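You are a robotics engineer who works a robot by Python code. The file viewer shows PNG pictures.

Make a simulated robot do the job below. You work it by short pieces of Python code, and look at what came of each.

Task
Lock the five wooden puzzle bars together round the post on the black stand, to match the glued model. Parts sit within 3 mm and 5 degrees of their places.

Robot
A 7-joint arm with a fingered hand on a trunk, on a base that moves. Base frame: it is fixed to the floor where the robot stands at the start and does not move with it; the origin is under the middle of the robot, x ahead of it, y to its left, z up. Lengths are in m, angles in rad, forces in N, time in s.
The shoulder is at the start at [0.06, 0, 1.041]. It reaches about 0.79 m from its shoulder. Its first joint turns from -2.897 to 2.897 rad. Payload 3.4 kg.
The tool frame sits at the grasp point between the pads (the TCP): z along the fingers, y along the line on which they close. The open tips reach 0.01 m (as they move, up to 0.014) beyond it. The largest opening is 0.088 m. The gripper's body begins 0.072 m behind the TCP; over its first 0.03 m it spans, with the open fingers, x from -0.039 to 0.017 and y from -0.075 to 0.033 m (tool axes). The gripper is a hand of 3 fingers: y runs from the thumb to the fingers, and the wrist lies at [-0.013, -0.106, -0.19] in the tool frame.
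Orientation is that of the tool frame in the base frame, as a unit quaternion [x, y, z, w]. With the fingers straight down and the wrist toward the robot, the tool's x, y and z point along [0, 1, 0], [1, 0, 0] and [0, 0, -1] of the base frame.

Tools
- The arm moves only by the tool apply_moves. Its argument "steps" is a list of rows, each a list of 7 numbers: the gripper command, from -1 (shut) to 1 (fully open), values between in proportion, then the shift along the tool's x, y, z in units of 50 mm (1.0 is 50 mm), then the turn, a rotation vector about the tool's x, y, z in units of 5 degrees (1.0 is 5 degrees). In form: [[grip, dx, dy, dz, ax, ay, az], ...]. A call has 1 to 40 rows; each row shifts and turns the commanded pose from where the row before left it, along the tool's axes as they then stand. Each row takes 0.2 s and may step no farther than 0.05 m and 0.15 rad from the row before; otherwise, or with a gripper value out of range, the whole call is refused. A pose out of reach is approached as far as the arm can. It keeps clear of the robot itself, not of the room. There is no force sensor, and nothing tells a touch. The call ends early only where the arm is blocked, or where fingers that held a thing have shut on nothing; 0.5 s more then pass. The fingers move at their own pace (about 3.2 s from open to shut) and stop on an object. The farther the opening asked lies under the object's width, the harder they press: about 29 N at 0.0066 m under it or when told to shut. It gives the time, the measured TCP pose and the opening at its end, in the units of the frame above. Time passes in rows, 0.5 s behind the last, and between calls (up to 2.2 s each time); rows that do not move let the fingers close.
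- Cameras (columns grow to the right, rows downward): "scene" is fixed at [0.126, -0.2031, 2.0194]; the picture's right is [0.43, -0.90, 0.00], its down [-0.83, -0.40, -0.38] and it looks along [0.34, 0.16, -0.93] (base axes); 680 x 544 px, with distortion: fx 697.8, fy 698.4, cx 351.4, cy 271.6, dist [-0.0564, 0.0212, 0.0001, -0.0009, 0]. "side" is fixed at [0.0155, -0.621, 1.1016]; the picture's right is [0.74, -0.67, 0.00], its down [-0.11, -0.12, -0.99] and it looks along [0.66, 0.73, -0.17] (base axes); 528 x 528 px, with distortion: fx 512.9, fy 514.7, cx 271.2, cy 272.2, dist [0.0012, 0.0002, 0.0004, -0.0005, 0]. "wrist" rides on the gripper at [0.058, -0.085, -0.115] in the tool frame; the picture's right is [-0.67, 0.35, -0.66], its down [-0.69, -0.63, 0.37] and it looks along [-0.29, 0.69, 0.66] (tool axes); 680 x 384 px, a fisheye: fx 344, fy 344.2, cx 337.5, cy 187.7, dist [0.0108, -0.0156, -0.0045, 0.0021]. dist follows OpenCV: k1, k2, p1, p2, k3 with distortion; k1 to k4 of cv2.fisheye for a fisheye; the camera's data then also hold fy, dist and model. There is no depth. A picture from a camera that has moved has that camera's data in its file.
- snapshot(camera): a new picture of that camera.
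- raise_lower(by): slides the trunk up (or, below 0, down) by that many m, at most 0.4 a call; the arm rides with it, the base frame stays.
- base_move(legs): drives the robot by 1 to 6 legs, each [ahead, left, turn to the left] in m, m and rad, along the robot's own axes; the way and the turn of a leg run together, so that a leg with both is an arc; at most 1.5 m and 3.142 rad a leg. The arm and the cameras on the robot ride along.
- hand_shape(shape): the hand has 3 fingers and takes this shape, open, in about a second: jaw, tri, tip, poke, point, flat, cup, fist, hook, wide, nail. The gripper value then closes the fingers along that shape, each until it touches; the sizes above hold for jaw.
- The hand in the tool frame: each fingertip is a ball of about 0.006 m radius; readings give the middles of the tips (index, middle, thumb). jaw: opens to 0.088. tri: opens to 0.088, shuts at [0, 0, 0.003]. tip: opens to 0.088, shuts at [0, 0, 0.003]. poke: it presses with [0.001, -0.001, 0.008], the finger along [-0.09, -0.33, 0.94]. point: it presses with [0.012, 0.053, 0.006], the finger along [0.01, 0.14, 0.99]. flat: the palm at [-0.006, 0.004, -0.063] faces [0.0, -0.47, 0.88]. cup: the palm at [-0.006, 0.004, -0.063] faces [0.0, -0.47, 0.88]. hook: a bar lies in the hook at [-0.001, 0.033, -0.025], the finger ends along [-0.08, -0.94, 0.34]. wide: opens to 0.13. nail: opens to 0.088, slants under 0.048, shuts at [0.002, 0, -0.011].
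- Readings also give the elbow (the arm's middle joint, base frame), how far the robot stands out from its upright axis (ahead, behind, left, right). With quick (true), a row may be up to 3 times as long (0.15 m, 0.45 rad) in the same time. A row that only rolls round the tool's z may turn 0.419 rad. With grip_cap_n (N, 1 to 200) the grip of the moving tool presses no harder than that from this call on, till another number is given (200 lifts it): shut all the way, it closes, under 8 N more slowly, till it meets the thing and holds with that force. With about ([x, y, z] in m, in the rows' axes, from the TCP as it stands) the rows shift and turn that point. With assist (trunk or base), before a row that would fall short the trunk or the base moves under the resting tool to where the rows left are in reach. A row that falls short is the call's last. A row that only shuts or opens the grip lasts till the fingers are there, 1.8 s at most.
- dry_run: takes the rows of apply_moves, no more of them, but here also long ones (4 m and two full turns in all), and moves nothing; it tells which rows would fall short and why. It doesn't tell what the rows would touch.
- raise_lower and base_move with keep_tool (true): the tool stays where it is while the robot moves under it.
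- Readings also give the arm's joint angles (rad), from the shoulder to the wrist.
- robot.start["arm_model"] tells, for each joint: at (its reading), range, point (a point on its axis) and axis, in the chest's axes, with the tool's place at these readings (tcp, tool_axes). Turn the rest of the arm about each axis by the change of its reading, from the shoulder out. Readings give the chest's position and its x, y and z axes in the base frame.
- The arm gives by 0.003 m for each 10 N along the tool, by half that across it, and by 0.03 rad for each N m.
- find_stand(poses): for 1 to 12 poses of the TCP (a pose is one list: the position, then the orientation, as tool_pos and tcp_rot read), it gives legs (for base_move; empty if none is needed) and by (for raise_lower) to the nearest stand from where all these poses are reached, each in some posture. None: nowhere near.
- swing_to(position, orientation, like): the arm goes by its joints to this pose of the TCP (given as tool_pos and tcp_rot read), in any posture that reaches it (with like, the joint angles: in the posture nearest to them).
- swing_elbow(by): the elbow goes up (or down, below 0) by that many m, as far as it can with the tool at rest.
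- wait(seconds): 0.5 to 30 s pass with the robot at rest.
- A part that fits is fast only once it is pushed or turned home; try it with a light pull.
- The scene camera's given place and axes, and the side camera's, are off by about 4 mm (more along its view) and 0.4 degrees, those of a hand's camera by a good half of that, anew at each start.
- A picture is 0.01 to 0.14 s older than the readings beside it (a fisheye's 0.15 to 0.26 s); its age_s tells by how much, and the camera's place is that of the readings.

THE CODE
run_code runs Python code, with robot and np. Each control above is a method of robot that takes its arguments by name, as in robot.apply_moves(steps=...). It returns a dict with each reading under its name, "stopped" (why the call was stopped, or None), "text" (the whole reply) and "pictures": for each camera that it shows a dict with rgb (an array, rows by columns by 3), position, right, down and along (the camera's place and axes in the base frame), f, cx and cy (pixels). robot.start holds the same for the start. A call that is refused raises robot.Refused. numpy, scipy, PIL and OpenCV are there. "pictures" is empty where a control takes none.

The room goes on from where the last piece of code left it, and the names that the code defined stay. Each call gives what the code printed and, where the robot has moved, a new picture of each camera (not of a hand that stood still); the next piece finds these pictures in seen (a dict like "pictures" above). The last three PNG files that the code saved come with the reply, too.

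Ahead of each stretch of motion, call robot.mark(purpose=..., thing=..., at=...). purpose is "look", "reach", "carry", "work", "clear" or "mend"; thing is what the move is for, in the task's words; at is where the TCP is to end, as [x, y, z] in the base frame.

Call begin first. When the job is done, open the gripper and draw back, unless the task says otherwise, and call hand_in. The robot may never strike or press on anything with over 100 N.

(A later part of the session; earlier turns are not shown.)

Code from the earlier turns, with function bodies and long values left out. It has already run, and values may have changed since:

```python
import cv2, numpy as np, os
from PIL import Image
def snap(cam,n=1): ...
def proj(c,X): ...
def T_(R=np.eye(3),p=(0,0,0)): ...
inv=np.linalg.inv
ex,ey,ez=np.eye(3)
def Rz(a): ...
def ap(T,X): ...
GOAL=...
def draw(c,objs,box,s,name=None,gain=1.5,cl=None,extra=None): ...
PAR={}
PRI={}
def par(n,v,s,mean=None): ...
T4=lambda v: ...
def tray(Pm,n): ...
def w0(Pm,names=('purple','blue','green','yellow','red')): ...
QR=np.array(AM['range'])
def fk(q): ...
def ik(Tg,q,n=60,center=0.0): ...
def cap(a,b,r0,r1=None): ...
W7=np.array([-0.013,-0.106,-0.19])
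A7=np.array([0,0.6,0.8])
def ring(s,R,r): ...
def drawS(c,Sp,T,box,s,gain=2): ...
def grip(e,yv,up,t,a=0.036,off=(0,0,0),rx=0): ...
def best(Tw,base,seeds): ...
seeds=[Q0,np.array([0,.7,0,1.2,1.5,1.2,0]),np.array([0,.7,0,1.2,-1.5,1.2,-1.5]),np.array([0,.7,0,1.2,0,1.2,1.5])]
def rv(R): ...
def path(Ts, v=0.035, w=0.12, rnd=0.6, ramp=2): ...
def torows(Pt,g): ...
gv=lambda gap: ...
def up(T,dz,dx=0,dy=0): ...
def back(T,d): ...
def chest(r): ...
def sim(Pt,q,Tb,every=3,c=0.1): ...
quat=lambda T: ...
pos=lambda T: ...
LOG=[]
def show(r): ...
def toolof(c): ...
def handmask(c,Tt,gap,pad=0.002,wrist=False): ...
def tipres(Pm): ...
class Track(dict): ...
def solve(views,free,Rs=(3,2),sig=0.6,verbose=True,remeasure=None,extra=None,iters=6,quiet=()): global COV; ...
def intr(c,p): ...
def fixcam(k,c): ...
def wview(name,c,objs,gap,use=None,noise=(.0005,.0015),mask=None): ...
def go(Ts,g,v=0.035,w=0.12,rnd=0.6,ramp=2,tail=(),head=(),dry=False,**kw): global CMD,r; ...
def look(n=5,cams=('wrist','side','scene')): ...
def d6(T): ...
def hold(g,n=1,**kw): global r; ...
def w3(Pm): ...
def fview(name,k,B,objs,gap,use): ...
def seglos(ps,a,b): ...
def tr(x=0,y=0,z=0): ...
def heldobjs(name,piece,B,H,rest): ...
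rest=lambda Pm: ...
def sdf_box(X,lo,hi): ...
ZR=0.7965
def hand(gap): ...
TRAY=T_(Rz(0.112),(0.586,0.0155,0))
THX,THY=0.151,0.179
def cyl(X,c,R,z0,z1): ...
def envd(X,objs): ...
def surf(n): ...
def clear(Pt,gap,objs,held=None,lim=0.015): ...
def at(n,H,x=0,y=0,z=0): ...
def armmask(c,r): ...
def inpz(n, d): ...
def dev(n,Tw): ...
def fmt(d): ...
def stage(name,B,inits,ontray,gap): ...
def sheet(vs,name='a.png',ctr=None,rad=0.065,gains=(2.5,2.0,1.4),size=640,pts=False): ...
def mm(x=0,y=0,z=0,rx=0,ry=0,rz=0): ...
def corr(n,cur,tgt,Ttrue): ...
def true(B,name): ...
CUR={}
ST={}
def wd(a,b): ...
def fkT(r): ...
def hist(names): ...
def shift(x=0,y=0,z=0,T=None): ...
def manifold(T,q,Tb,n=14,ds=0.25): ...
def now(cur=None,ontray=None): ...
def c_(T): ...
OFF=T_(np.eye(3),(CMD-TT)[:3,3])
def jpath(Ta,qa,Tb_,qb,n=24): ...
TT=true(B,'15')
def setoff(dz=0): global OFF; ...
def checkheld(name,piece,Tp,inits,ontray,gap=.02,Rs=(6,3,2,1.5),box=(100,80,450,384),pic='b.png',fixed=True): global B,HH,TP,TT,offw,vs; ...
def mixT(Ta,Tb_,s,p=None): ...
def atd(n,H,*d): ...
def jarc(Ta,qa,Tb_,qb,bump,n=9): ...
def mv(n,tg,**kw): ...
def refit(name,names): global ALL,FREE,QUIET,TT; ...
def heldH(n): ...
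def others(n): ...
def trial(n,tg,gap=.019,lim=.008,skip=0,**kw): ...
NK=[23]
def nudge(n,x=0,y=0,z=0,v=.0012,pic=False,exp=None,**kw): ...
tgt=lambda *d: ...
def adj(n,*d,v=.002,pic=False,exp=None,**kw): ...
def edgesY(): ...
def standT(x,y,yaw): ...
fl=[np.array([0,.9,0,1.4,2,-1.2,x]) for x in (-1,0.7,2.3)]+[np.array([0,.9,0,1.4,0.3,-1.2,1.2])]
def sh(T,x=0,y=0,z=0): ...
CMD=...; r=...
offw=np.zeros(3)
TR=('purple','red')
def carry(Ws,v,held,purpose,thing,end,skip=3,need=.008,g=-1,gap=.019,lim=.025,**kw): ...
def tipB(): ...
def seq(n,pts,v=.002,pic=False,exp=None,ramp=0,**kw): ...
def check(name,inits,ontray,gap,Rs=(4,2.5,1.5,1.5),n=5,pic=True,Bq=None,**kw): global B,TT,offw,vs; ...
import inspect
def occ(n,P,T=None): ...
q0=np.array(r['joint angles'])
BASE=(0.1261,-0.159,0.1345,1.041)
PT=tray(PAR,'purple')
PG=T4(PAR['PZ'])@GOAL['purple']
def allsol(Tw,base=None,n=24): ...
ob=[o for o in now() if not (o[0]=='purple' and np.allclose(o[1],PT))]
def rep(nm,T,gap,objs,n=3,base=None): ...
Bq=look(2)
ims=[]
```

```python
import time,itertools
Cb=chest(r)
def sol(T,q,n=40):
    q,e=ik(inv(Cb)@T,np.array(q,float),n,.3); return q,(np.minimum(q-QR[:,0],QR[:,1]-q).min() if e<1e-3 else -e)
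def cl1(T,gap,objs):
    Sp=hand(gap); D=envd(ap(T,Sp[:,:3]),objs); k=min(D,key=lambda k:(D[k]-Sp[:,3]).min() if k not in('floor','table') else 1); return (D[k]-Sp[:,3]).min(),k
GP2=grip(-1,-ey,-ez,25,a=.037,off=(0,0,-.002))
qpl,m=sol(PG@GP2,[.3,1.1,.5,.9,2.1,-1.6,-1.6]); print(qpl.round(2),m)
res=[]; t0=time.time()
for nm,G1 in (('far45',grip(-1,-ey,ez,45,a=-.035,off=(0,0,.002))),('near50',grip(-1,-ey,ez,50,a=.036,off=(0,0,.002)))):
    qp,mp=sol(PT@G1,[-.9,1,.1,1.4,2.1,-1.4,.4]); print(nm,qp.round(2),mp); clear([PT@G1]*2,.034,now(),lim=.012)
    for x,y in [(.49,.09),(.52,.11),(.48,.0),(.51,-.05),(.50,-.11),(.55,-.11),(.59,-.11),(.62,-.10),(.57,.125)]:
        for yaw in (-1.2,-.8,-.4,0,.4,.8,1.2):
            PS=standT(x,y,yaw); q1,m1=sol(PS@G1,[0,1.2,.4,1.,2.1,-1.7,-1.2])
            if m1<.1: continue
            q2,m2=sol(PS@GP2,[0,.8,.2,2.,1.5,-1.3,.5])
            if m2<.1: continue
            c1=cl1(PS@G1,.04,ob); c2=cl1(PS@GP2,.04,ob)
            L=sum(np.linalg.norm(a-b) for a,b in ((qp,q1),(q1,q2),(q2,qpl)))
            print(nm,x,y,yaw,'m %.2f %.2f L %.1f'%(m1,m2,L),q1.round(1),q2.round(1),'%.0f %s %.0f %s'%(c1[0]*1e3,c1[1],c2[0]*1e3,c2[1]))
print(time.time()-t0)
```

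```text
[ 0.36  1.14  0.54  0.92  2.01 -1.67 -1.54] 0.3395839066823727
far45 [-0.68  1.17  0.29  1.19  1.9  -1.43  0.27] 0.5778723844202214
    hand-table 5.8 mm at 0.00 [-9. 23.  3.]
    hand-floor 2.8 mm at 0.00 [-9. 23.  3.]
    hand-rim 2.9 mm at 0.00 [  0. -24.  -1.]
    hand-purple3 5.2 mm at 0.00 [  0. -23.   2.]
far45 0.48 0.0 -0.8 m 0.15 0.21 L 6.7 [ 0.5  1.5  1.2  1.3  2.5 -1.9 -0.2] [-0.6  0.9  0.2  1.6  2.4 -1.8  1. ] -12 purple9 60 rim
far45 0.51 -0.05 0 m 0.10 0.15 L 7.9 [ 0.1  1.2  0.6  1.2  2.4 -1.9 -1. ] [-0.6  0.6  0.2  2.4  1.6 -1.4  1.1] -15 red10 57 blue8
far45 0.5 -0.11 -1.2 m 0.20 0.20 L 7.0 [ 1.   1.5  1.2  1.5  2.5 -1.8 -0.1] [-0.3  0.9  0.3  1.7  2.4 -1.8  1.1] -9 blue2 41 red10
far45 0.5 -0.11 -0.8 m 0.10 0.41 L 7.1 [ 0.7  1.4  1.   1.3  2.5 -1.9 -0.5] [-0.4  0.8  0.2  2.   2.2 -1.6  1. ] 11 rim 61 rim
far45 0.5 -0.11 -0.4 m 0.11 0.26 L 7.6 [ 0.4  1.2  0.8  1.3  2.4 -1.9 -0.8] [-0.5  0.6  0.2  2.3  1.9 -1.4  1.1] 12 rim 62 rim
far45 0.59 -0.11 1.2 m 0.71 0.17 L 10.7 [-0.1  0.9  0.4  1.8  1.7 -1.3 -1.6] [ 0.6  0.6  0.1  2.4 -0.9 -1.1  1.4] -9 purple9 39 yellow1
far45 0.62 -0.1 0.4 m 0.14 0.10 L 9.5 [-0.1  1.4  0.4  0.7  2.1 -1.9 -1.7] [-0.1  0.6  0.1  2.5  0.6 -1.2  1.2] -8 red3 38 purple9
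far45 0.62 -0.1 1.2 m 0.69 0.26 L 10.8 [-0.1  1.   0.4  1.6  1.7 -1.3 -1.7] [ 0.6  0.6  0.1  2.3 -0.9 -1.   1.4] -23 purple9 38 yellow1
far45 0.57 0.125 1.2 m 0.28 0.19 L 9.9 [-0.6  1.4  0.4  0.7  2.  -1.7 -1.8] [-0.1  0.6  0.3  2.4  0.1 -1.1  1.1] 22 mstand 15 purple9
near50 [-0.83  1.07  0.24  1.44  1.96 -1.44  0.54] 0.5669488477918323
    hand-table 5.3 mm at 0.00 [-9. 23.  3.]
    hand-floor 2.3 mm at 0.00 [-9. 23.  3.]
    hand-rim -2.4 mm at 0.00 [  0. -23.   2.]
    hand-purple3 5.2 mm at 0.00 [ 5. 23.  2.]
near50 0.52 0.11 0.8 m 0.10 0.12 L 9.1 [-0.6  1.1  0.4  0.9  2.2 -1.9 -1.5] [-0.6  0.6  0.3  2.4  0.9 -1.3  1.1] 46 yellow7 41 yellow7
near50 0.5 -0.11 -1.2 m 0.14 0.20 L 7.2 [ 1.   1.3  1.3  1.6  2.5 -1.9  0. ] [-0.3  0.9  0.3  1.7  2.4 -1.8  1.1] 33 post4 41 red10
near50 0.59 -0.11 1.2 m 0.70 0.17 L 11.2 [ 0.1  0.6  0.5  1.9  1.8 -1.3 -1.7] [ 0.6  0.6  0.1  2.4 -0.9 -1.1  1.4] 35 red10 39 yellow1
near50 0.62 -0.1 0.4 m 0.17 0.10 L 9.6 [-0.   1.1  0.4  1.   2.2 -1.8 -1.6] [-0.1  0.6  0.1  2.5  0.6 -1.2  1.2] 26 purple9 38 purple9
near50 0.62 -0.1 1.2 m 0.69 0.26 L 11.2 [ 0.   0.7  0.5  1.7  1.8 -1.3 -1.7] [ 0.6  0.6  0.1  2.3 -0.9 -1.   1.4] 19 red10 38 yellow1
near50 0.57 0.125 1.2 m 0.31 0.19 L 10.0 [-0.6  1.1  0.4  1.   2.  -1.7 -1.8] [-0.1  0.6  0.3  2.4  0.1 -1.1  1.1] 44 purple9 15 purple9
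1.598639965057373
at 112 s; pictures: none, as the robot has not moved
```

```python
SD=[[0,.7,0,1.6,q5,q6,q7] for q5,q6 in ((0,1),(-2,-1.2),(2,-1.2),(0,-.8)) for q7 in (-1.5,1.2)]
def sols(T):
    o=[]
    for s in SD:
        q,m=sol(T,s,36)
        if m>.2 and all(np.linalg.norm(q-p)>.5 for p,_ in o): o.append((q,m))
    return o
def chain(SS):
    cur=[(0,9,[q0])]
    for S in SS:
        cur=[min([(c+np.linalg.norm((q-p[-1])*[1.5,1.5,1.2,1.2,1,1,.8])+(1 if q[5]*p[-1][5]<0 else 0),min(m,mm_),p+[q]) for c,mm_,p in cur],key=lambda x:x[0]) for q,m in S]
    return min(cur,key=lambda x:x[0])
def standU(x,y,yaw): return T_(Rz(yaw)@np.c_[ez,ey,-ex],(x,y,PAR['zb'][0]+0.036))
VAR={'A':(grip(-1,-ey,ez,55,a=.036,off=(0,0,.003)),standT,grip(-1,-ey,-ez,25,a=.037,off=(0,0,-.002))),
     'D':(grip(1,ey,ez,22,a=.036,off=(0,0,.003)),standU,grip(1,ey,-ez,45,a=.037,off=(0,0,-.002))),
     'DB':(grip(1,ey,ez,22,a=.036,off=(0,0,.003)),standU,grip(1,-ey,-ez,25,a=.037,off=(0,0,-.002))),
     'CA':(grip(-1,ey,ez,40,a=-.036,off=(0,0,.003)),standT,grip(-1,-ey,-ez,25,a=.037,off=(0,0,-.002)))}
t0=time.time(); res=[]
for nm,(G1,st,G2) in VAR.items():
    Sp_=sols(PT@G1); Sl=sols(PG@G2)
    if not Sp_ or not Sl: print(nm,'no'); continue
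    for x,y in [(.49,.09),(.55,.125),(.62,.13),(.49,.0),(.50,-.11),(.56,-.11),(.61,-.11)]:
        for yaw in np.arange(-2.4,2.5,.4):
            PS=st(x,y,yaw); c1=cl1(PS@G1,.04,ob); c2=cl1(PS@G2,.04,ob)
            if min(c1[0],c2[0])<.012: continue
            ok=True
            for T in (PS@G1,PS@G2):
                d=np.linalg.norm(ap(T,W7)-ap(Cb,np.array([.06,0,0])))
                ok&=.28<d<.6
            if not ok: continue
            S1=sols(PS@G1); S2=sols(PS@G2) if S1 else []
            if S2: res.append((*chain([Sp_,S1,S2,Sl]),nm,x,y,yaw,c1,c2))
print(time.time()-t0)
for c,m,qs,nm,x,y,yaw,c1,c2 in sorted(res,key=lambda x:x[0])[:22]:
    print(nm,x,y,'%.1f cost %.1f m %.2f'%(yaw,c,m),'%.0f %s %.0f %s'%(c1[0]*1e3,c1[1],c2[0]*1e3,c2[1])); print('    ',*[q.round(1).tolist() for q in qs[1:]])
```

```text
10.131144285202026
A 0.5 -0.11 -0.4 cost 10.0 m 0.21 65 purple9 62 rim
     [-0.7, 1.1, 0.4, 1.4, 1.8, -1.6, 0.7] [0.4, 0.9, 0.6, 1.5, 2.6, -1.8, -0.8] [-0.2, 0.7, 0.5, 2.3, 1.8, -1.6, 1.2] [0.3, 1.1, 0.5, 0.9, 2.1, -1.6, -1.5]
A 0.5 -0.11 -1.2 cost 10.6 m 0.22 44 post4 41 red10
     [-0.7, 1.1, 0.4, 1.4, 1.8, -1.6, 0.7] [1.0, 1.2, 1.2, 1.6, 2.6, -1.8, -0.0] [-0.3, 0.9, 0.2, 1.7, 2.5, -1.8, 1.0] [0.3, 1.1, 0.5, 0.9, 2.1, -1.6, -1.5]
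DB 0.49 0.0 1.6 cost 11.8 m 0.25 32 post4 40 blue8
     [0.2, 1.7, 1.5, 0.8, 2.3, -1.3, 2.3] [1.2, 1.8, 1.4, 1.7, 2.6, -1.5, 0.2] [-0.5, 0.8, 0.4, 1.9, 1.8, -1.6, -1.7] [0.1, 0.3, -0.1, 2.3, 1.6, -0.5, -0.2]
CA 0.5 -0.11 -1.2 cost 12.1 m 0.24 18 rim 41 red10
     [-0.8, 0.8, -0.4, 1.9, -0.6, -0.6, -0.3] [0.4, 0.8, -0.2, 2.2, -1.7, -1.2, 1.3] [-1.4, 1.7, -1.4, 1.7, -2.6, -1.7, -0.0] [-0.4, 1.6, -1.6, 0.9, -2.3, -1.5, -2.2]
A 0.55 0.125 1.6 cost 12.2 m 0.25 63 purple9 18 yellow7
     [-0.7, 1.1, 0.4, 1.4, 1.8, -1.6, 0.7] [-0.5, 0.8, 0.5, 1.6, 1.9, -1.3, -1.7] [0.9, 1.2, 1.1, 2.3, -0.4, -0.6, 0.4] [0.3, 1.1, 0.5, 0.9, 2.1, -1.6, -1.5]
A 0.61 -0.11 1.6 cost 12.3 m 0.44 42 purple9 29 yellow1
     [-0.7, 1.1, 0.4, 1.4, 1.8, -1.6, 0.7] [-0.1, 0.4, 0.2, 2.1, 1.6, -0.8, -1.7] [0.9, 0.8, 0.4, 2.0, 1.5, 0.9, -1.4] [-0.1, 1.1, -0.4, 0.9, -0.3, 1.4, 1.3]
A 0.49 0.09 2.0 cost 12.4 m 0.28 72 rim 30 yellow7
     [-0.7, 1.1, 0.4, 1.4, 1.8, -1.6, 0.7] [-0.3, 0.5, 0.7, 2.1, 1.6, -1.1, -1.6] [0.6, 0.7, 0.6, 2.3, 1.7, 0.8, -1.7] [-0.1, 1.1, -0.4, 0.9, -0.3, 1.4, 1.3]
A 0.61 -0.11 1.2 cost 12.4 m 0.24 29 red10 33 yellow1
     [-0.7, 1.1, 0.4, 1.4, 1.8, -1.6, 0.7] [-0.0, 0.6, 0.4, 1.8, 1.9, -1.1, -1.7] [0.3, 0.6, -0.1, 2.3, 2.3, 1.1, -1.6] [-0.3, 1.2, -0.9, 0.9, 0.1, 1.4, 1.2]
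CA 0.5 -0.11 -0.8 cost 12.6 m 0.30 23 rim 61 rim
     [-0.8, 0.8, -0.4, 1.9, -0.6, -0.6, -0.3] [0.3, 0.9, -0.3, 1.9, -2.0, -1.4, 1.4] [-1.7, 1.7, -1.4, 2.0, -2.6, -1.3, -0.2] [-0.4, 1.6, -1.6, 0.9, -2.3, -1.5, -2.2]
DB 0.5 -0.11 1.2 cost 12.7 m 0.25 41 green0 48 purple9
     [0.2, 1.7, 1.5, 0.8, 2.3, -1.3, 2.3] [1.6, 1.8, 1.4, 1.9, 2.6, -1.5, 0.2] [-0.5, 0.7, 0.1, 2.0, 2.0, -1.5, -1.7] [-0.3, 0.4, -0.5, 2.3, 1.6, -0.4, -0.2]
A 0.56 -0.11 1.6 cost 12.7 m 0.27 41 purple9 41 yellow1
     [-0.7, 1.1, 0.4, 1.4, 1.8, -1.6, 0.7] [-0.2, 0.3, 0.2, 2.3, 1.6, -0.8, -1.6] [1.0, 0.7, 0.4, 2.2, 1.5, 1.0, -1.5] [-0.1, 1.1, -0.4, 0.9, -0.3, 1.4, 1.3]
DB 0.49 0.0 1.2 cost 13.1 m 0.25 45 rim 27 blue8
     [0.2, 1.7, 1.5, 0.8, 2.3, -1.3, 2.3] [1.5, 1.8, 1.4, 2.1, 2.5, -1.1, 0.3] [-0.7, 0.9, 0.1, 1.6, 2.2, -1.7, -1.8] [-0.3, 0.4, -0.5, 2.3, 1.6, -0.4, -0.2]
D 0.62 0.13 -0.8 cost 13.4 m 0.59 45 rim 21 post5
     [-0.5, 1.3, -0.5, 0.8, -1.9, -1.4, 1.7] [-1.2, 0.9, -0.4, 1.8, -1.6, 0.8, 1.3] [-0.3, 0.9, -0.2, 1.5, -1.7, -1.1, 2.0] [0.3, 0.7, -0.6, 1.9, -1.7, -1.4, -0.4]
D 0.55 0.125 -0.8 cost 13.6 m 0.59 50 rim 21 red10
     [-0.5, 1.3, -0.5, 0.8, -1.9, -1.4, 1.7] [-1.2, 0.8, -0.3, 1.9, -1.6, 1.0, 1.4] [-0.2, 0.7, -0.1, 1.8, -1.7, -1.0, 1.8] [0.3, 0.7, -0.6, 1.9, -1.7, -1.4, -0.4]
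D 0.56 -0.11 -1.2 cost 13.6 m 0.21 26 purple9 63 post4
     [0.2, 1.7, 1.5, 0.8, 2.3, -1.3, 2.3] [0.0, 0.6, 0.5, 2.4, 1.1, -1.4, -1.7] [0.3, 0.6, -0.3, 2.1, -1.8, -1.1, 1.6] [0.3, 0.7, -0.6, 1.9, -1.7, -1.4, -0.4]
D 0.62 0.13 -1.2 cost 13.6 m 0.59 57 rim 20 red10
     [-0.5, 1.3, -0.5, 0.8, -1.9, -1.4, 1.7] [-1.0, 1.1, -0.3, 1.3, -1.2, 1.2, 0.9] [-0.1, 0.7, 0.0, 1.8, -1.4, -0.7, 1.8] [0.3, 0.7, -0.6, 1.9, -1.7, -1.4, -0.4]
DB 0.5 -0.11 0.8 cost 13.7 m 0.30 61 rim 26 yellow7
     [0.2, 1.7, 1.5, 0.8, 2.3, -1.3, 2.3] [0.7, 0.6, 0.0, 2.2, 1.0, 1.4, 2.1] [-0.8, 0.9, -0.4, 1.7, -0.6, 1.5, 1.2] [-0.8, 0.7, -1.1, 2.3, -0.3, 0.1, 1.9]
D 0.55 0.125 -1.2 cost 13.9 m 0.42 58 rim 29 red10
     [-0.5, 1.3, -0.5, 0.8, -1.9, -1.4, 1.7] [-1.2, 1.0, -0.3, 1.5, -1.1, 1.2, 1.1] [-0.1, 0.5, 0.1, 2.1, -1.2, -0.6, 1.6] [0.3, 0.7, -0.6, 1.9, -1.7, -1.4, -0.4]
DB 0.49 0.09 -1.6 cost 13.9 m 0.30 64 rim 14 purple9
     [-0.5, 1.3, -0.5, 0.8, -1.9, -1.4, 1.7] [-1.2, 1.0, -0.4, 1.4, -0.8, 1.5, 1.1] [0.0, 0.8, 0.1, 1.8, 0.9, 1.5, 2.4] [-0.8, 0.7, -1.1, 2.3, -0.3, 0.1, 1.9]
D 0.49 0.09 -0.8 cost 14.0 m 0.38 71 rim 45 red10
     [0.2, 1.7, 1.5, 0.8, 2.3, -1.3, 2.3] [-0.6, 0.7, 0.5, 2.2, 1.3, -1.5, -1.7] [-0.1, 0.5, -0.1, 2.1, -1.7, -1.0, 1.6] [0.3, 0.7, -0.6, 1.9, -1.7, -1.4, -0.4]
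DB 0.49 0.0 -1.6 cost 14.0 m 0.30 38 yellow7 42 post4
     [-0.5, 1.3, -0.5, 0.8, -1.9, -1.4, 1.7] [-1.1, 0.8, -0.3, 1.9, -0.9, 1.3, 1.2] [0.2, 0.8, 0.1, 1.8, 0.8, 1.6, 2.3] [-0.8, 0.7, -1.1, 2.3, -0.3, 0.1, 1.9]
D 0.55 0.125 -0.4 cost 14.2 m 0.30 54 rim 20 post5
     [-0.5, 1.3, -0.5, 0.8, -1.9, -1.4, 1.7] [-1.2, 0.6, -0.3, 2.3, -2.3, 0.9, 1.7] [-0.3, 0.9, -0.3, 1.4, -1.9, -1.4, 1.9] [0.3, 0.7, -0.6, 1.9, -1.7, -1.4, -0.4]
at 112 s; pictures: none, as the robot has not moved
```

```python
import types
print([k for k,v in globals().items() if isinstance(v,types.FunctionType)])
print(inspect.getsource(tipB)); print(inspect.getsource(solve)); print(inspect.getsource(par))
GP1=grip(-1,-ey,ez,55,a=.035,off=(0,0,.003))
TG=PT@GP1
setoff()
Ta=sh(TT,-14,24,1.5); Tb=sh(TT,-32,44,22)
Tpre=up(back(TG,.018),.026)
J=jarc(up(Tb,.03,-.008,.008),q0,up(back(Tpre,.02),.035),[-.7,1.1,.4,1.4,1.8,-1.6,.7],[0,-.22,0,0,0,0,0],9)
Ws=[Ta,Tb]+J+[Tpre]
for T in Ws: print(np.round(T[:3,3],3),np.round(T[:3,2],2))
vv=[.01,.018]+[.04]*len(J)+[.02]
Pt=path([CMD]+[c_(T) for T in Ws],vv,.13,.6); print(len(Pt),robot.dry_run(steps=torows(Pt,gv(.035)))['text'])
clear([inv(OFF)@T for T in Pt],.036,now(),lim=.04)
_=sim(Pt,q0,Cb)
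```

```text
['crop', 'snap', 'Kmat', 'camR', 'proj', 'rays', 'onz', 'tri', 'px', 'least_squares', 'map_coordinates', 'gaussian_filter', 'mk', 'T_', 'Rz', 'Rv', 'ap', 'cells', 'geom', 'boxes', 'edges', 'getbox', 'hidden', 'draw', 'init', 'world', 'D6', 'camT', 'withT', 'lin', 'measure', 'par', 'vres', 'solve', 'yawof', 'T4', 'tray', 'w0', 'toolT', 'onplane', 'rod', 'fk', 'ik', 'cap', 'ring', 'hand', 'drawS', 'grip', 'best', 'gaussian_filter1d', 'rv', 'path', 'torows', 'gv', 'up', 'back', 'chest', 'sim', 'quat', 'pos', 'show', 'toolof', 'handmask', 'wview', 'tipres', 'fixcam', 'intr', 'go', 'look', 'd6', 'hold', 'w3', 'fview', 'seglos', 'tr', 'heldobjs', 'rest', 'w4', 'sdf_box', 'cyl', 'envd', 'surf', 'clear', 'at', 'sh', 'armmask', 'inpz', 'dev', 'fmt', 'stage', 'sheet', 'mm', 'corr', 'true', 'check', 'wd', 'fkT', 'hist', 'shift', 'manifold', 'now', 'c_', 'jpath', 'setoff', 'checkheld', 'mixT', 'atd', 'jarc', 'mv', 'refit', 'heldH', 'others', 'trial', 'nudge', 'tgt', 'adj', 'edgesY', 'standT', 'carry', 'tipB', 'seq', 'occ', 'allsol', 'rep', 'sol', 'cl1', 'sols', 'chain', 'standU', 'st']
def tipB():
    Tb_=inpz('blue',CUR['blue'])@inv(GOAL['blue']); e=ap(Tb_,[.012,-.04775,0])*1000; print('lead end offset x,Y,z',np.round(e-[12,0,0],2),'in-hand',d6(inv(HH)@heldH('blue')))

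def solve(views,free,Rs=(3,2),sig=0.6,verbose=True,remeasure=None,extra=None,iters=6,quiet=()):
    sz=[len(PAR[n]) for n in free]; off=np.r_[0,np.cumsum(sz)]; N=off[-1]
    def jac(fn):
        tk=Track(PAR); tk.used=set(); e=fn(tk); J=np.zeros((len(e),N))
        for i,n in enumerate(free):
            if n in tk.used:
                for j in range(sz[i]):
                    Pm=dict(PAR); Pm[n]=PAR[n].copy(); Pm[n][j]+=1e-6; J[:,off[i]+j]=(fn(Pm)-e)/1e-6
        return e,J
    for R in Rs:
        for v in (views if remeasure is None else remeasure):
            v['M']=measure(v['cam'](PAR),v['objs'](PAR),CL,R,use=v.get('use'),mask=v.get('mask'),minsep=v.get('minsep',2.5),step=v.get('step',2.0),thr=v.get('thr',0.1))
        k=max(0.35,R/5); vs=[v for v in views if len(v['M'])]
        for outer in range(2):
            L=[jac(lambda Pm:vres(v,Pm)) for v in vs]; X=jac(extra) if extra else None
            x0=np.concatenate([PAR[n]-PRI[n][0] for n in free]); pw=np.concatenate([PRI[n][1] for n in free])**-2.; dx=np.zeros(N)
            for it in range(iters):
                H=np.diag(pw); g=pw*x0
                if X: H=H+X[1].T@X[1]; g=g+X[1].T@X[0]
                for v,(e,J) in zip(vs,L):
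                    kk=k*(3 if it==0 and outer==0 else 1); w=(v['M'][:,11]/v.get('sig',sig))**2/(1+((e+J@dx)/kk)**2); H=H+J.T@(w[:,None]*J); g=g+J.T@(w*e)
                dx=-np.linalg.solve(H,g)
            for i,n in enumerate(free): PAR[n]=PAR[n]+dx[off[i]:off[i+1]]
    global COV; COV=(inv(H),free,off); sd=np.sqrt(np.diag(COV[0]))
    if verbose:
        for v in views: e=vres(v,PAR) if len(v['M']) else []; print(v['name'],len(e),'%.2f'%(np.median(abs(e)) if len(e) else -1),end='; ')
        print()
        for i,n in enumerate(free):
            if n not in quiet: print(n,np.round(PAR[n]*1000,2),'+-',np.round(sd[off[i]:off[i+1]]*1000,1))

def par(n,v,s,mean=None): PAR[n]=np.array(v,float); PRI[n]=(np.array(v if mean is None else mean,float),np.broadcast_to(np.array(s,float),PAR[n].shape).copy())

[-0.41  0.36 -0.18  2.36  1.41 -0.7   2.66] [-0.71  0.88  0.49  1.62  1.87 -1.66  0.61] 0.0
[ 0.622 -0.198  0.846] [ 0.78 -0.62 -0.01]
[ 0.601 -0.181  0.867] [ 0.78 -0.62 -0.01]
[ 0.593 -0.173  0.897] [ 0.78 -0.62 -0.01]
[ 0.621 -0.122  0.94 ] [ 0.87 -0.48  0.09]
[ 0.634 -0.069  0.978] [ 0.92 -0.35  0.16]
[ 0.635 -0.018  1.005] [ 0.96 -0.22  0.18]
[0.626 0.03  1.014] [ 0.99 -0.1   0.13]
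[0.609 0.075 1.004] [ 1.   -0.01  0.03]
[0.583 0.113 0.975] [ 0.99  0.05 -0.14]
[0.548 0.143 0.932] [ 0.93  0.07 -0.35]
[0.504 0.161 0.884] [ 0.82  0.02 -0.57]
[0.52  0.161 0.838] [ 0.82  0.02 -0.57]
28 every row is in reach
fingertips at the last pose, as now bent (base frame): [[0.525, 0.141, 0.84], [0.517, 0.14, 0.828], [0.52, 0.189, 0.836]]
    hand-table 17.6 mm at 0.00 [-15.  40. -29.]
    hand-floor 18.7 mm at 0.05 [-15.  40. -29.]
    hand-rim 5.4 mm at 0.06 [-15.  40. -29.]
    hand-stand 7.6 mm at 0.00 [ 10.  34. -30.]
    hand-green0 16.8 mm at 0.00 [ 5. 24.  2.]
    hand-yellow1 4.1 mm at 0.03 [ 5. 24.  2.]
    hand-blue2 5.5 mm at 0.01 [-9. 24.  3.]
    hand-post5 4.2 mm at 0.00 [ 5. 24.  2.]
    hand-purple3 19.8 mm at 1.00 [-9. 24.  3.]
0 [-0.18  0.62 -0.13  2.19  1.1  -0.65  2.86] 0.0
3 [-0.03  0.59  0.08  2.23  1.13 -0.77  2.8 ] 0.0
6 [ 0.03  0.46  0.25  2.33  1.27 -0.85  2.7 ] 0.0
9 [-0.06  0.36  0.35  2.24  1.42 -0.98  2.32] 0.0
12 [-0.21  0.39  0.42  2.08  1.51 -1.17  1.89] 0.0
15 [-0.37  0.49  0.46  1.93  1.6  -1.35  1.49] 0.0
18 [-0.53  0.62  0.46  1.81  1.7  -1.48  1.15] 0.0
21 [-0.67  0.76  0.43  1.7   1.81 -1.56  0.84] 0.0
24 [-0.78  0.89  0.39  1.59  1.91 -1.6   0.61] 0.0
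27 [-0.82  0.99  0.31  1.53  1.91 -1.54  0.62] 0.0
at 112 s; pictures: scene, wrist, side
```

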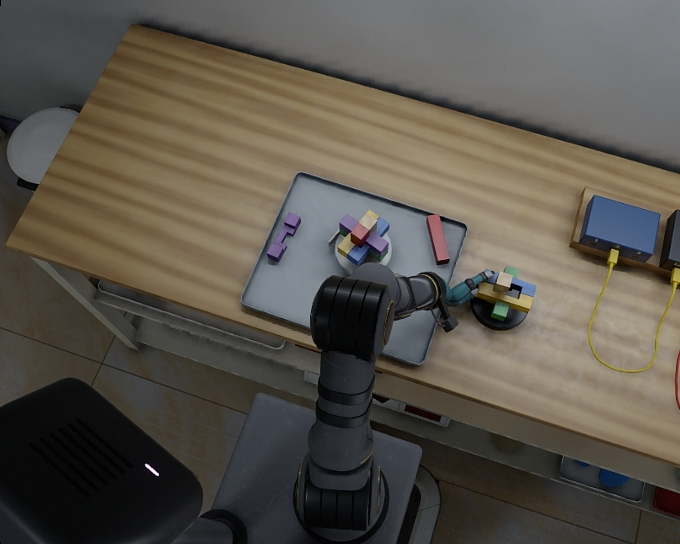

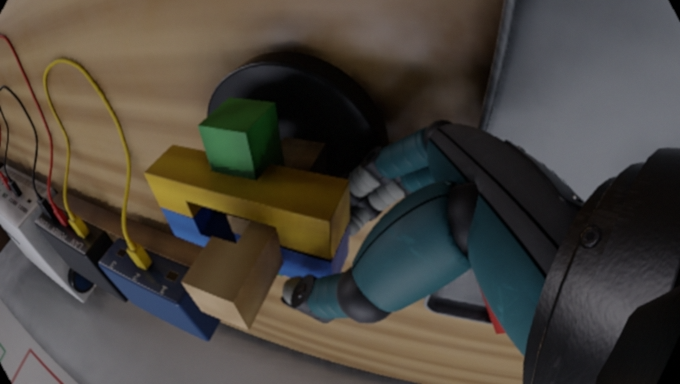

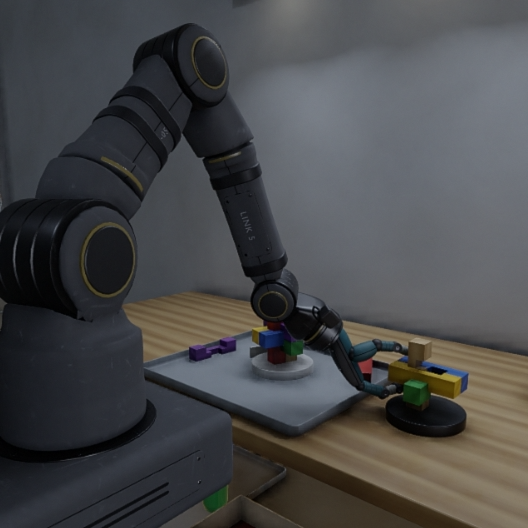

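```python
Ta=sh(TT,-14,24,1.2); Tb=sh(TT,-36,48,30)
Pt=path([CMD]+[c_(T) for T in (Ta,Tb)],[.009,.018],.13,.5,1)
cm=clear([inv(OFF)@T for T in Pt],.036,now(),lim=.02)
if cm>.0035:
    robot.mark(purpose='clear',thing='blue puzzle bar',at=pos(c_(Tb)))
    go([c_(Ta),c_(Tb)],gv(.035),v=[.009,.018],rnd=.5,ramp=1,grip_cap_n=15)
    NK[0]+=1; check(str(NK[0]),dict(CUR),TR,.035,pic=True,Rs=(6,4,2.5,1.5,1.5))
```

```text
hand-table 17.6 mm at 0.00 [-15.  40. -29.]
    hand-rim 5.0 mm at 0.43 [-15.  40. -29.]
    hand-stand 7.6 mm at 0.00 [ 10.  34. -30.]
    hand-green0 16.8 mm at 0.00 [ 5. 24.  2.]
    hand-yellow1 4.2 mm at 0.29 [ 5. 24.  2.]
    hand-blue2 5.5 mm at 0.07 [-9. 24.  3.]
    hand-post5 4.2 mm at 0.00 [ 5. 24.  2.]
    hand-floor 18.0 mm at 0.36 [-15.  40. -29.]
{'stopped': None, 't': 113.8, 'tool_pos': [0.5943, -0.1763, 0.875], 'tcp_rot': [-0.295, 0.648, -0.626, 0.318], 'finger_gap': 0.0361, 'fingertips': [[0.0053, 0.0238, 0.0025], [-0.0099, 0.0244, 0.0032], [-0.0006, -0.0235, 0.0019]], 'joint angles': [-0.37, 0.445, -0.15, 2.339, 1.321, -0.705, 2.768], 'elbow': [0.3125, -0.0855, 1.2609], 'robot x, y, heading': [0.1278, -0.1572, 0.136], 'chest position': [0.1259, -0.159, 1.041]}
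actual-cmd mm [ 0.51 -0.98  1.01] mrad [ 0.3 -0.3  0.1]
w56 341 0.14; sd56 278 0.16; sc56 152 0.11; 
stand moved [ 0.11 -1.26  0.04 -0.09] +- [0.18 0.14 0.02 0.38]
green [ 0.31 -0.91 -0.37  1.04  0.05 -1.21] +- [0.23 0.48 0.35 0.48 0.43 0.73]
yellow [ 0.4  -0.1  -0.9   1.   -0.52 -0.54] +- [0.21 0.16 0.13 0.16 0.3  0.41]
blue [ 0.34 -0.75 -0.66  1.44 -0.09 -1.37] +- [0.28 0.2  0.16 0.2  0.83 0.54]
true-cmd [ 2.16 -2.77  0.1 ]
at 114 s; pictures: scene, wrist, side, a.png
```

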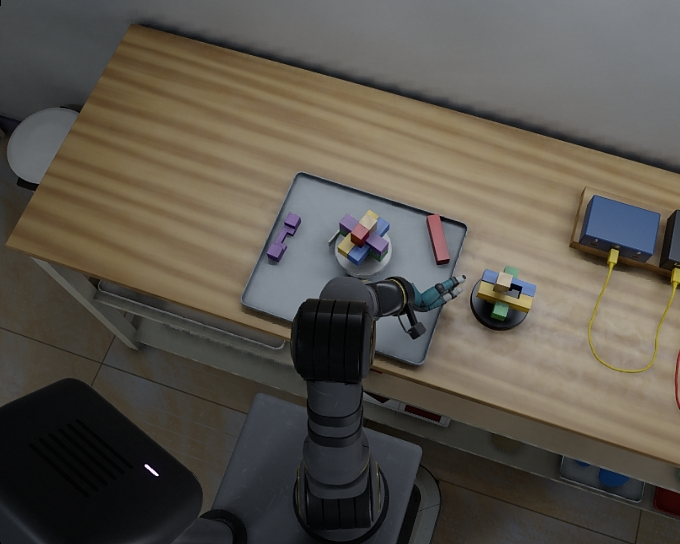

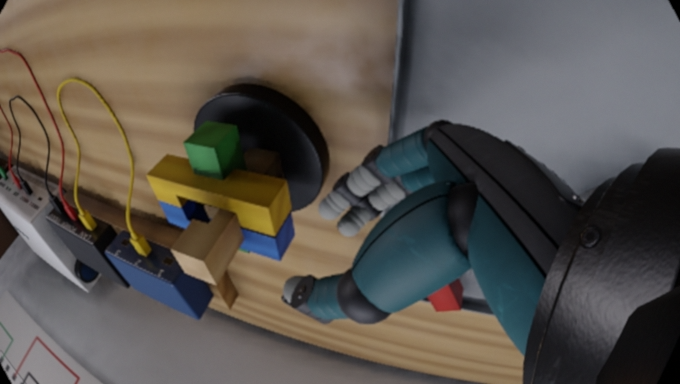

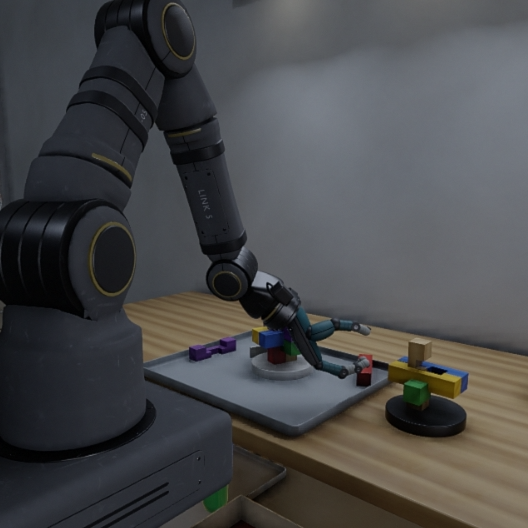

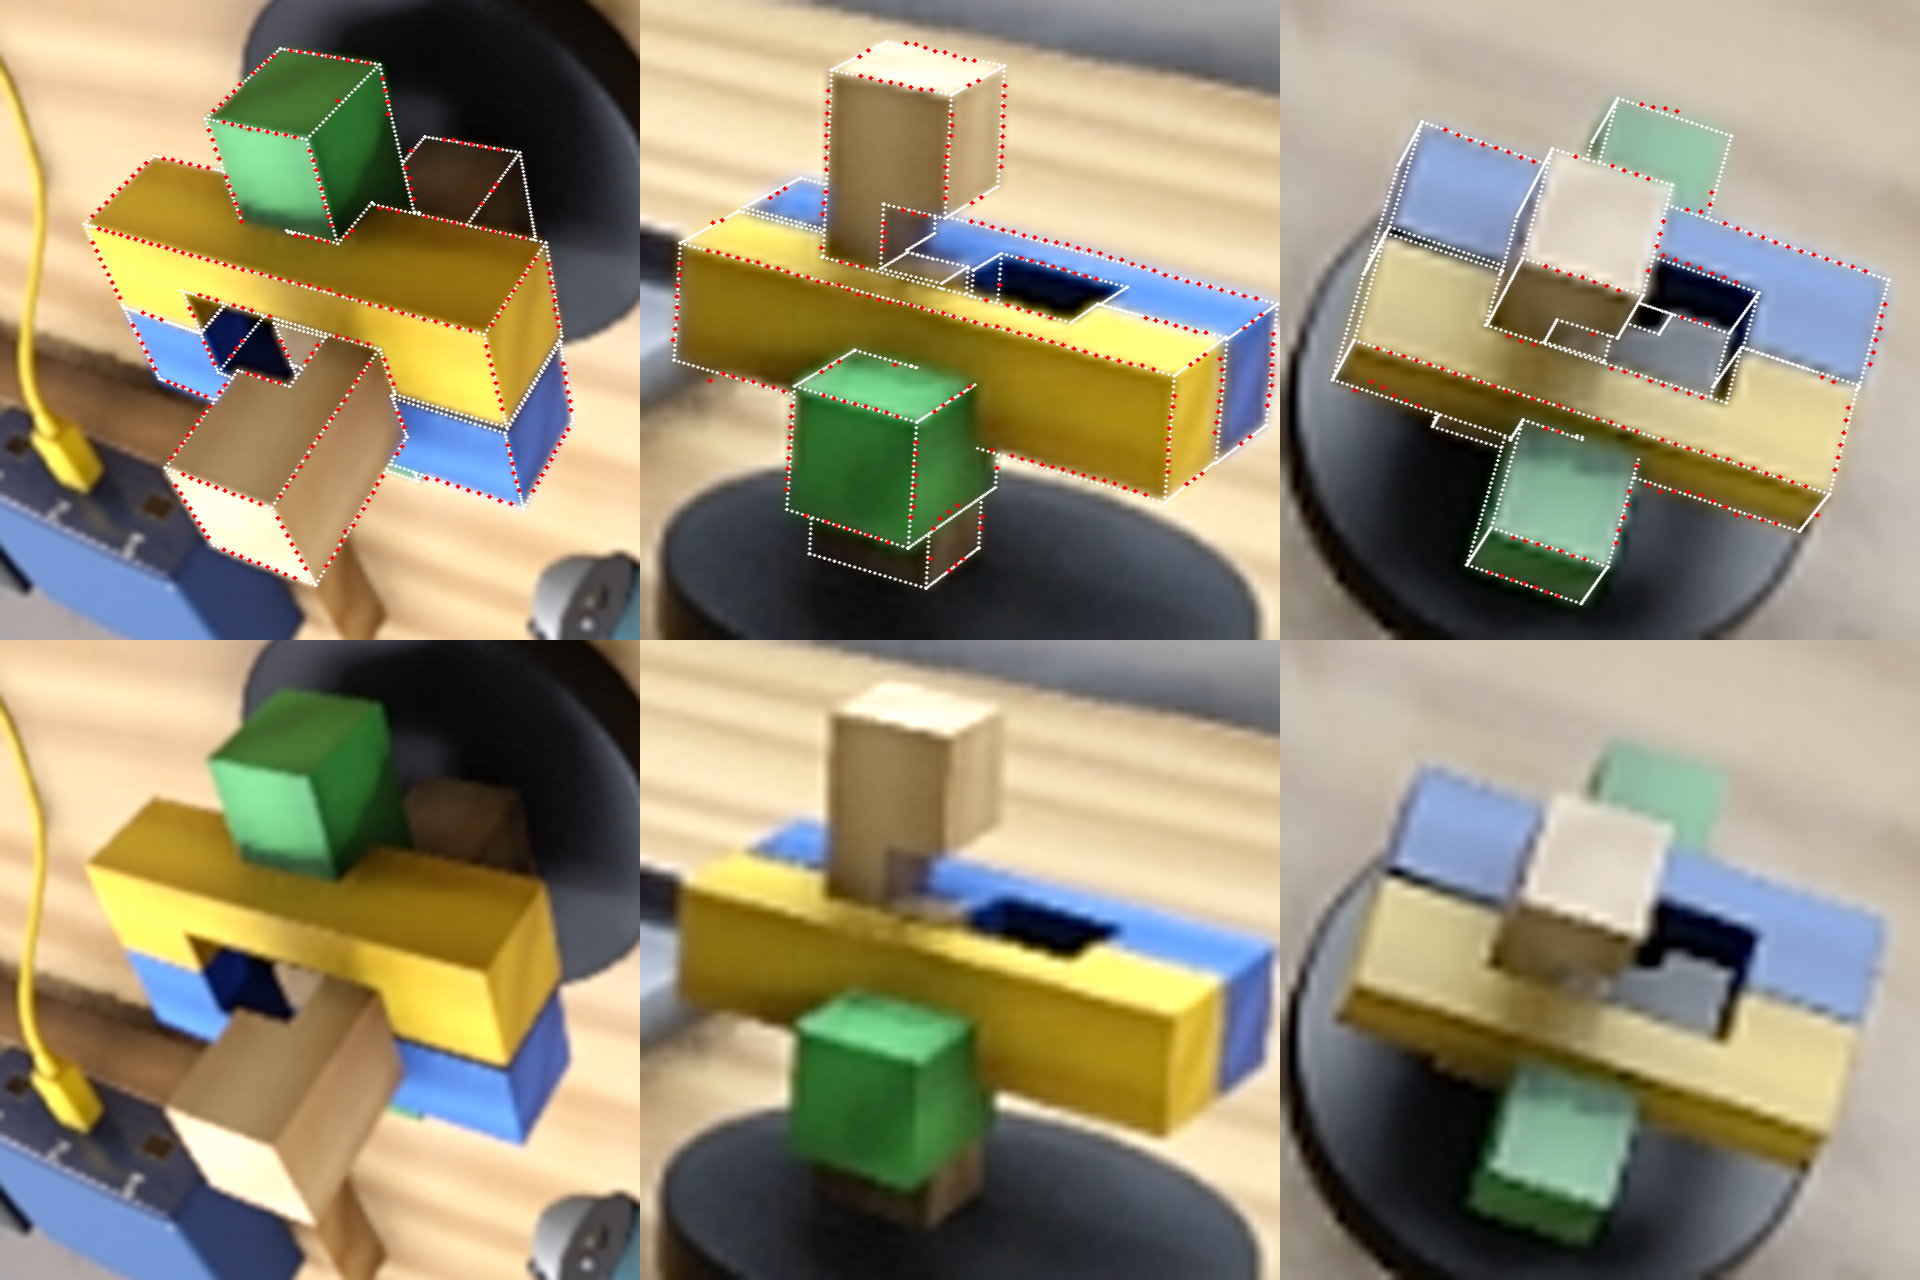

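```python
OFF=T_(np.eye(3),[-.0015,.0015,-.0005])
Tpre=up(back(TG,.008),.020)
Ws=[mixT(TT,Tpre,.18,(.575,-.125,.928)),mixT(TT,Tpre,.48,(.55,-.02,.948)),mixT(TT,Tpre,.8,(.53,.09,.925)),mixT(TT,Tpre,1,Tpre[:3,3]+[-.004,-.006,.04]),Tpre]
vv=[.035,.04,.04,.035,.02]
Pt=path([CMD]+[c_(T) for T in Ws],vv,.13,.7); txt=robot.dry_run(steps=torows(Pt,gv(.03)))['text']; print(len(Pt),txt)
cm=clear([inv(OFF)@T for T in Pt[:-2]],.036,now(),lim=.05)
if cm>.015 and txt.startswith('every'):
    robot.mark(purpose='reach',thing='purple puzzle bar',at=pos(c_(TG)))
    go([c_(T) for T in Ws],gv(.030),v=vv,w=.13,rnd=.7,tail=[gv(.030)])
```

```text
21 every row is in reach
fingertips at the last pose, as now bent (base frame): [[0.533, 0.14, 0.828], [0.525, 0.139, 0.817], [0.528, 0.187, 0.824]]
    hand-table 47.6 mm at 0.00 [-15.  40. -29.]
    hand-floor 44.6 mm at 0.00 [-15.  40. -29.]
    hand-rim 34.8 mm at 0.00 [-15.  40. -29.]
    hand-yellow1 29.4 mm at 0.00 [ 5. 24.  2.]
    hand-blue2 41.6 mm at 0.00 [ 5. 24.  2.]
    hand-purple3 26.8 mm at 1.00 [-9. 24.  3.]
{'stopped': None, 't': 118.3, 'tool_pos': [0.5263, 0.1631, 0.8259], 'tcp_rot': [0.886, 0.01, 0.463, -0.004], 'finger_gap': 0.028, 'fingertips': [[0.0052, 0.021, 0.0038], [-0.0087, 0.0209, 0.0035], [0.0001, -0.0216, 0.0024]], 'joint angles': [-0.848, 1.023, 0.25, 1.496, 1.923, -1.496, 0.614], 'elbow': [0.3116, 0.0536, 1.1497], 'robot x, y, heading': [0.1278, -0.1572, 0.136], 'chest position': [0.1252, -0.1585, 1.0412]}
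at 118 s; pictures: scene, wrist, side
```

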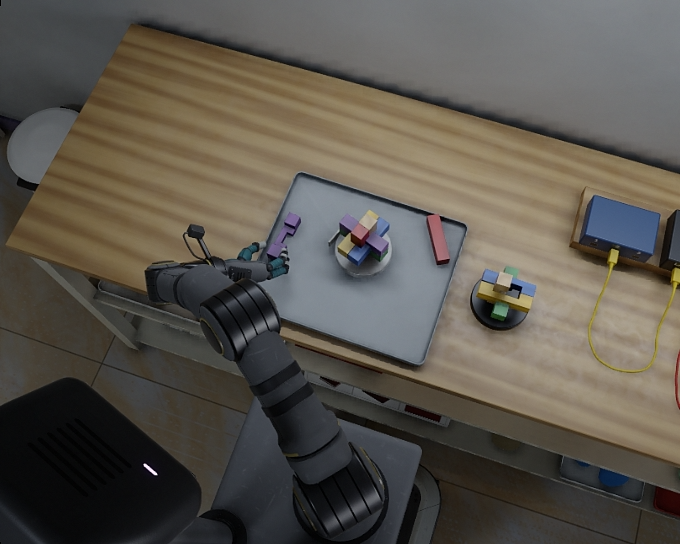

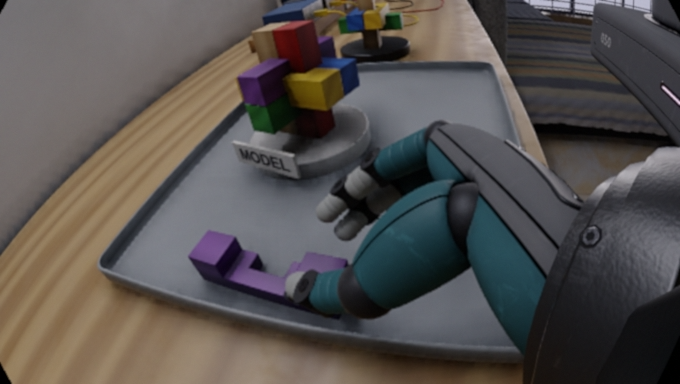

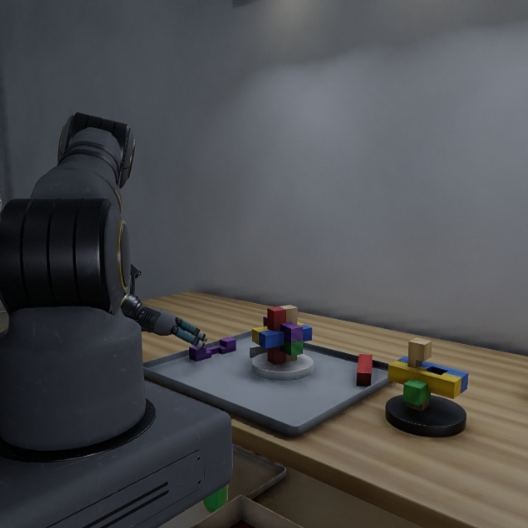

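```python
def checkfree(name,piece,objs,free,gap,Rs=(6,4,2.5,1.5,1.5),box=(150,150,420,370),s=5,extra=None):
    global offw,B,vs,TT
    B=look(4); vw=wview('w'+name,B['wrist'],objs,gap,noise=(.002,.004)); PAR['n_w'+name][:3]=B['T'][:3,:3].T@offw; PRI['n_w'+name][0][:3]=PAR['n_w'+name][:3]
    vs=[vw,fview('sd'+name,'side',B,objs,gap,[0]),fview('sc'+name,'scene',B,objs,gap,[0])]
    for v in vs[1:]: v['mask']=v['mask']|armmask(v['cam'](PAR),B['r']); v['step']=1.5
    solve(vs,list(free)+['n_w'+name],Rs=Rs)
    TT=true(B,name); offw=TT[:3,3]-B['T'][:3,3]; ST[name]=(B,vs)
    print('true-cmd',np.round((TT-CMD)[:3,3]*1000,2),'offw',np.round(offw*1000,2),'tips on piece',np.round(ap(inv(objs(PAR)[0][1])@TT,np.array(r['fingertips']))*1000,1).tolist())
    E=ap(TT,np.array(r['fingertips']))
    if extra is not None: E=np.vstack([E,extra])
    draw(vs[0]['cam'](PAR),objs(PAR),box,s,'b.png',1.6,extra=E)
print(PAR['purple']); par('purple',PAR['purple'],[.001,.001,.015])
checkfree('57','purple',lambda Pm:w0(Pm,TR),['purple'],.03,extra=ap(TRAY,np.array([[x,THY,ZR] for x in np.linspace(-.1,.07,18)])))
```

```text
[0.5714 0.1626 0.022 ]
actual-cmd mm [ 1.21 -0.18  1.56] mrad [-1.  -4.5  1.8]
w57 395 0.17; sd57 55 0.09; sc57 41 0.20; 
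purple [571.43 162.87  16.65] +- [0.2 0.2 2.1]
n_w57 [ 0.64  0.86  0.04 -0.28 -0.21  0.77] +- [0.2 0.2 0.3 1.4 1.9 1.2]
true-cmd [ 1.62 -1.03  2.06] offw [ 0.42 -0.85  0.51] tips on piece [[-36.5, -21.0, 34.6], [-44.7, -21.0, 23.4], [-40.8, 21.6, 31.2]]
at 118 s; pictures: b.png
```

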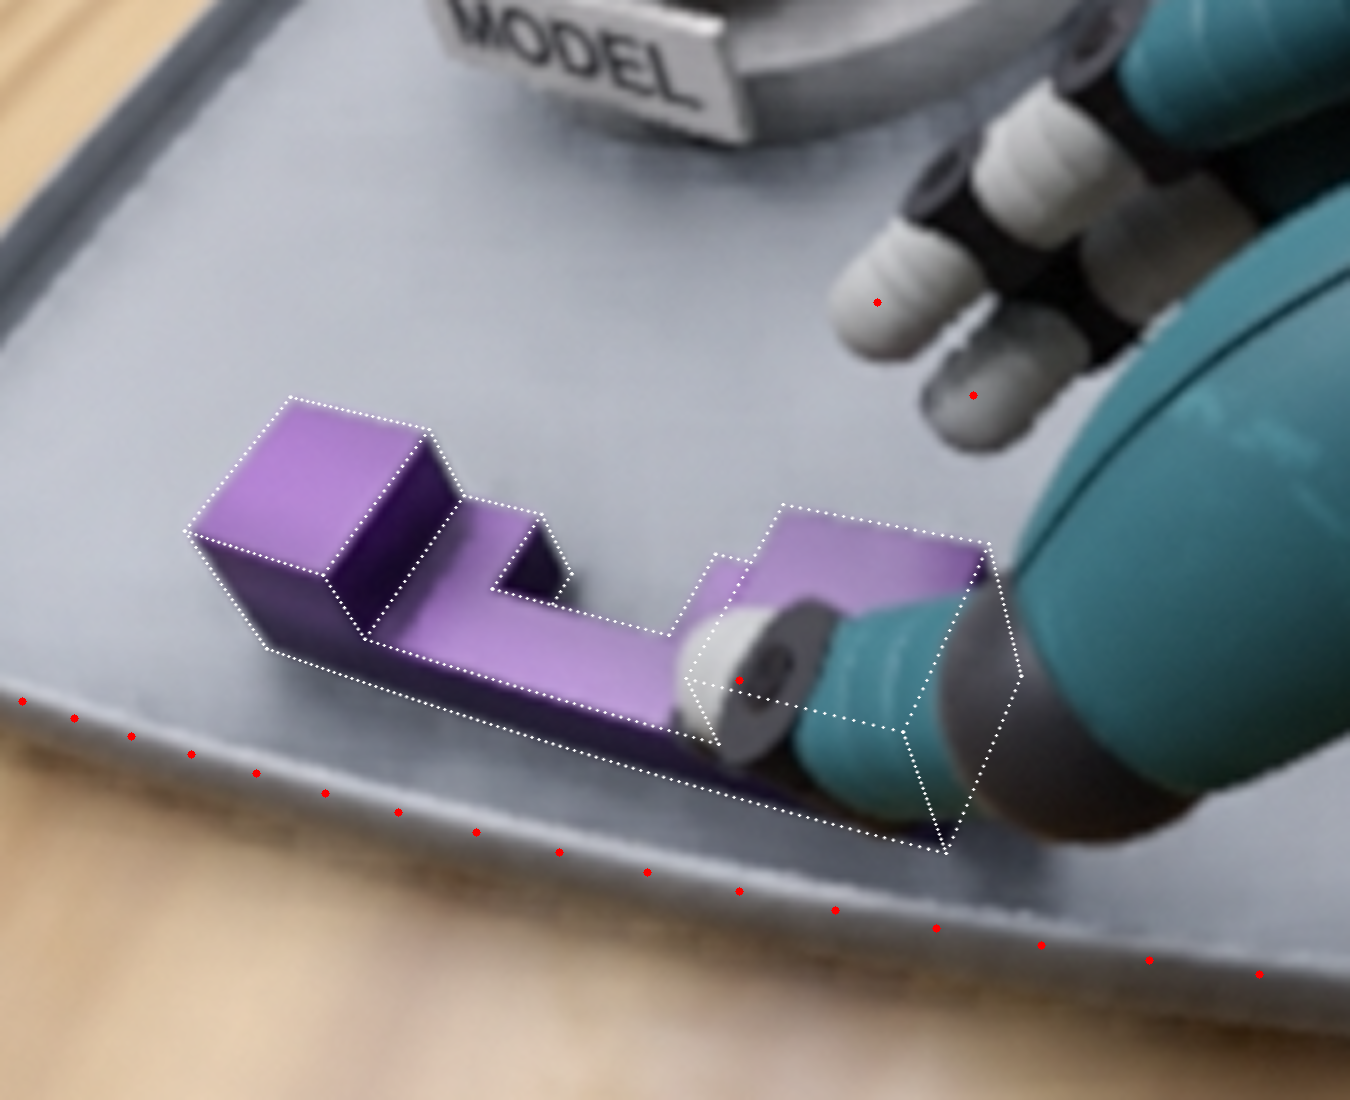

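```python
setoff(); PT=tray(PAR,'purple')
GP1=grip(-1,-ey,ez,55,a=.035,off=(0,0,.003))
TG=PT@tr(0,-2.0,0)@GP1
Tm=up(back(TG,.004),.016)
print(np.round(ap(inv(PT)@TG,np.array(r['fingertips']))*1000,1))
clear([TT,Tm,TG],.03,now(),lim=.01)
robot.mark(purpose='reach',thing='purple puzzle bar',at=pos(c_(TG)))
go([c_(Tm),c_(TG)],gv(.030),v=.007,rnd=.3,ramp=1,tail=[gv(.030)])
checkfree('58','purple',lambda Pm:w0(Pm,TR),['purple'],.03)
```

```text
[[-30.2 -23.    8.4]
 [-38.4 -22.9  -2.8]
 [-34.3  19.6   5.1]]
    hand-purple3 1.2 mm at 1.00 [  0. -21.   2.]
    hand-floor 3.0 mm at 1.00 [-9. 21.  3.]
    hand-rim 0.9 mm at 1.00 [  0. -21.   2.]
    hand-table 6.0 mm at 1.00 [-9. 21.  3.]
{'stopped': None, 't': 119.7, 'tool_pos': [0.5326, 0.161, 0.8], 'tcp_rot': [0.886, 0.006, 0.464, -0.004], 'finger_gap': 0.0276, 'fingertips': [[0.0052, 0.021, 0.0038], [-0.0087, 0.0209, 0.0035], [0.0011, -0.0213, 0.0028]], 'joint angles': [-0.846, 1.107, 0.234, 1.44, 1.908, -1.475, 0.635], 'elbow': [0.3164, 0.0575, 1.1308], 'robot x, y, heading': [0.1278, -0.1572, 0.136], 'chest position': [0.1251, -0.1588, 1.0413]}
actual-cmd mm [ 0.43 -0.69  0.02] mrad [ 0.7 -5.4 -1.4]
w58 402 0.22; sd58 34 0.09; sc58 46 0.21; 
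purple [571.53 162.53  28.08] +- [0.2 0.2 2.2]
n_w58 [ 2.63  0.55 -0.54 -0.83  0.66  1.06] +- [0.2 0.2 0.3 1.3 1.8 1.2]
true-cmd [ 1.49 -1.22  2.48] offw [ 1.06 -0.54  2.47] tips on piece [[-30.8, -22.5, 8.9], [-38.9, -22.3, -2.4], [-33.3, 19.8, 6.1]]
at 120 s; pictures: scene, wrist, side, b.png
```

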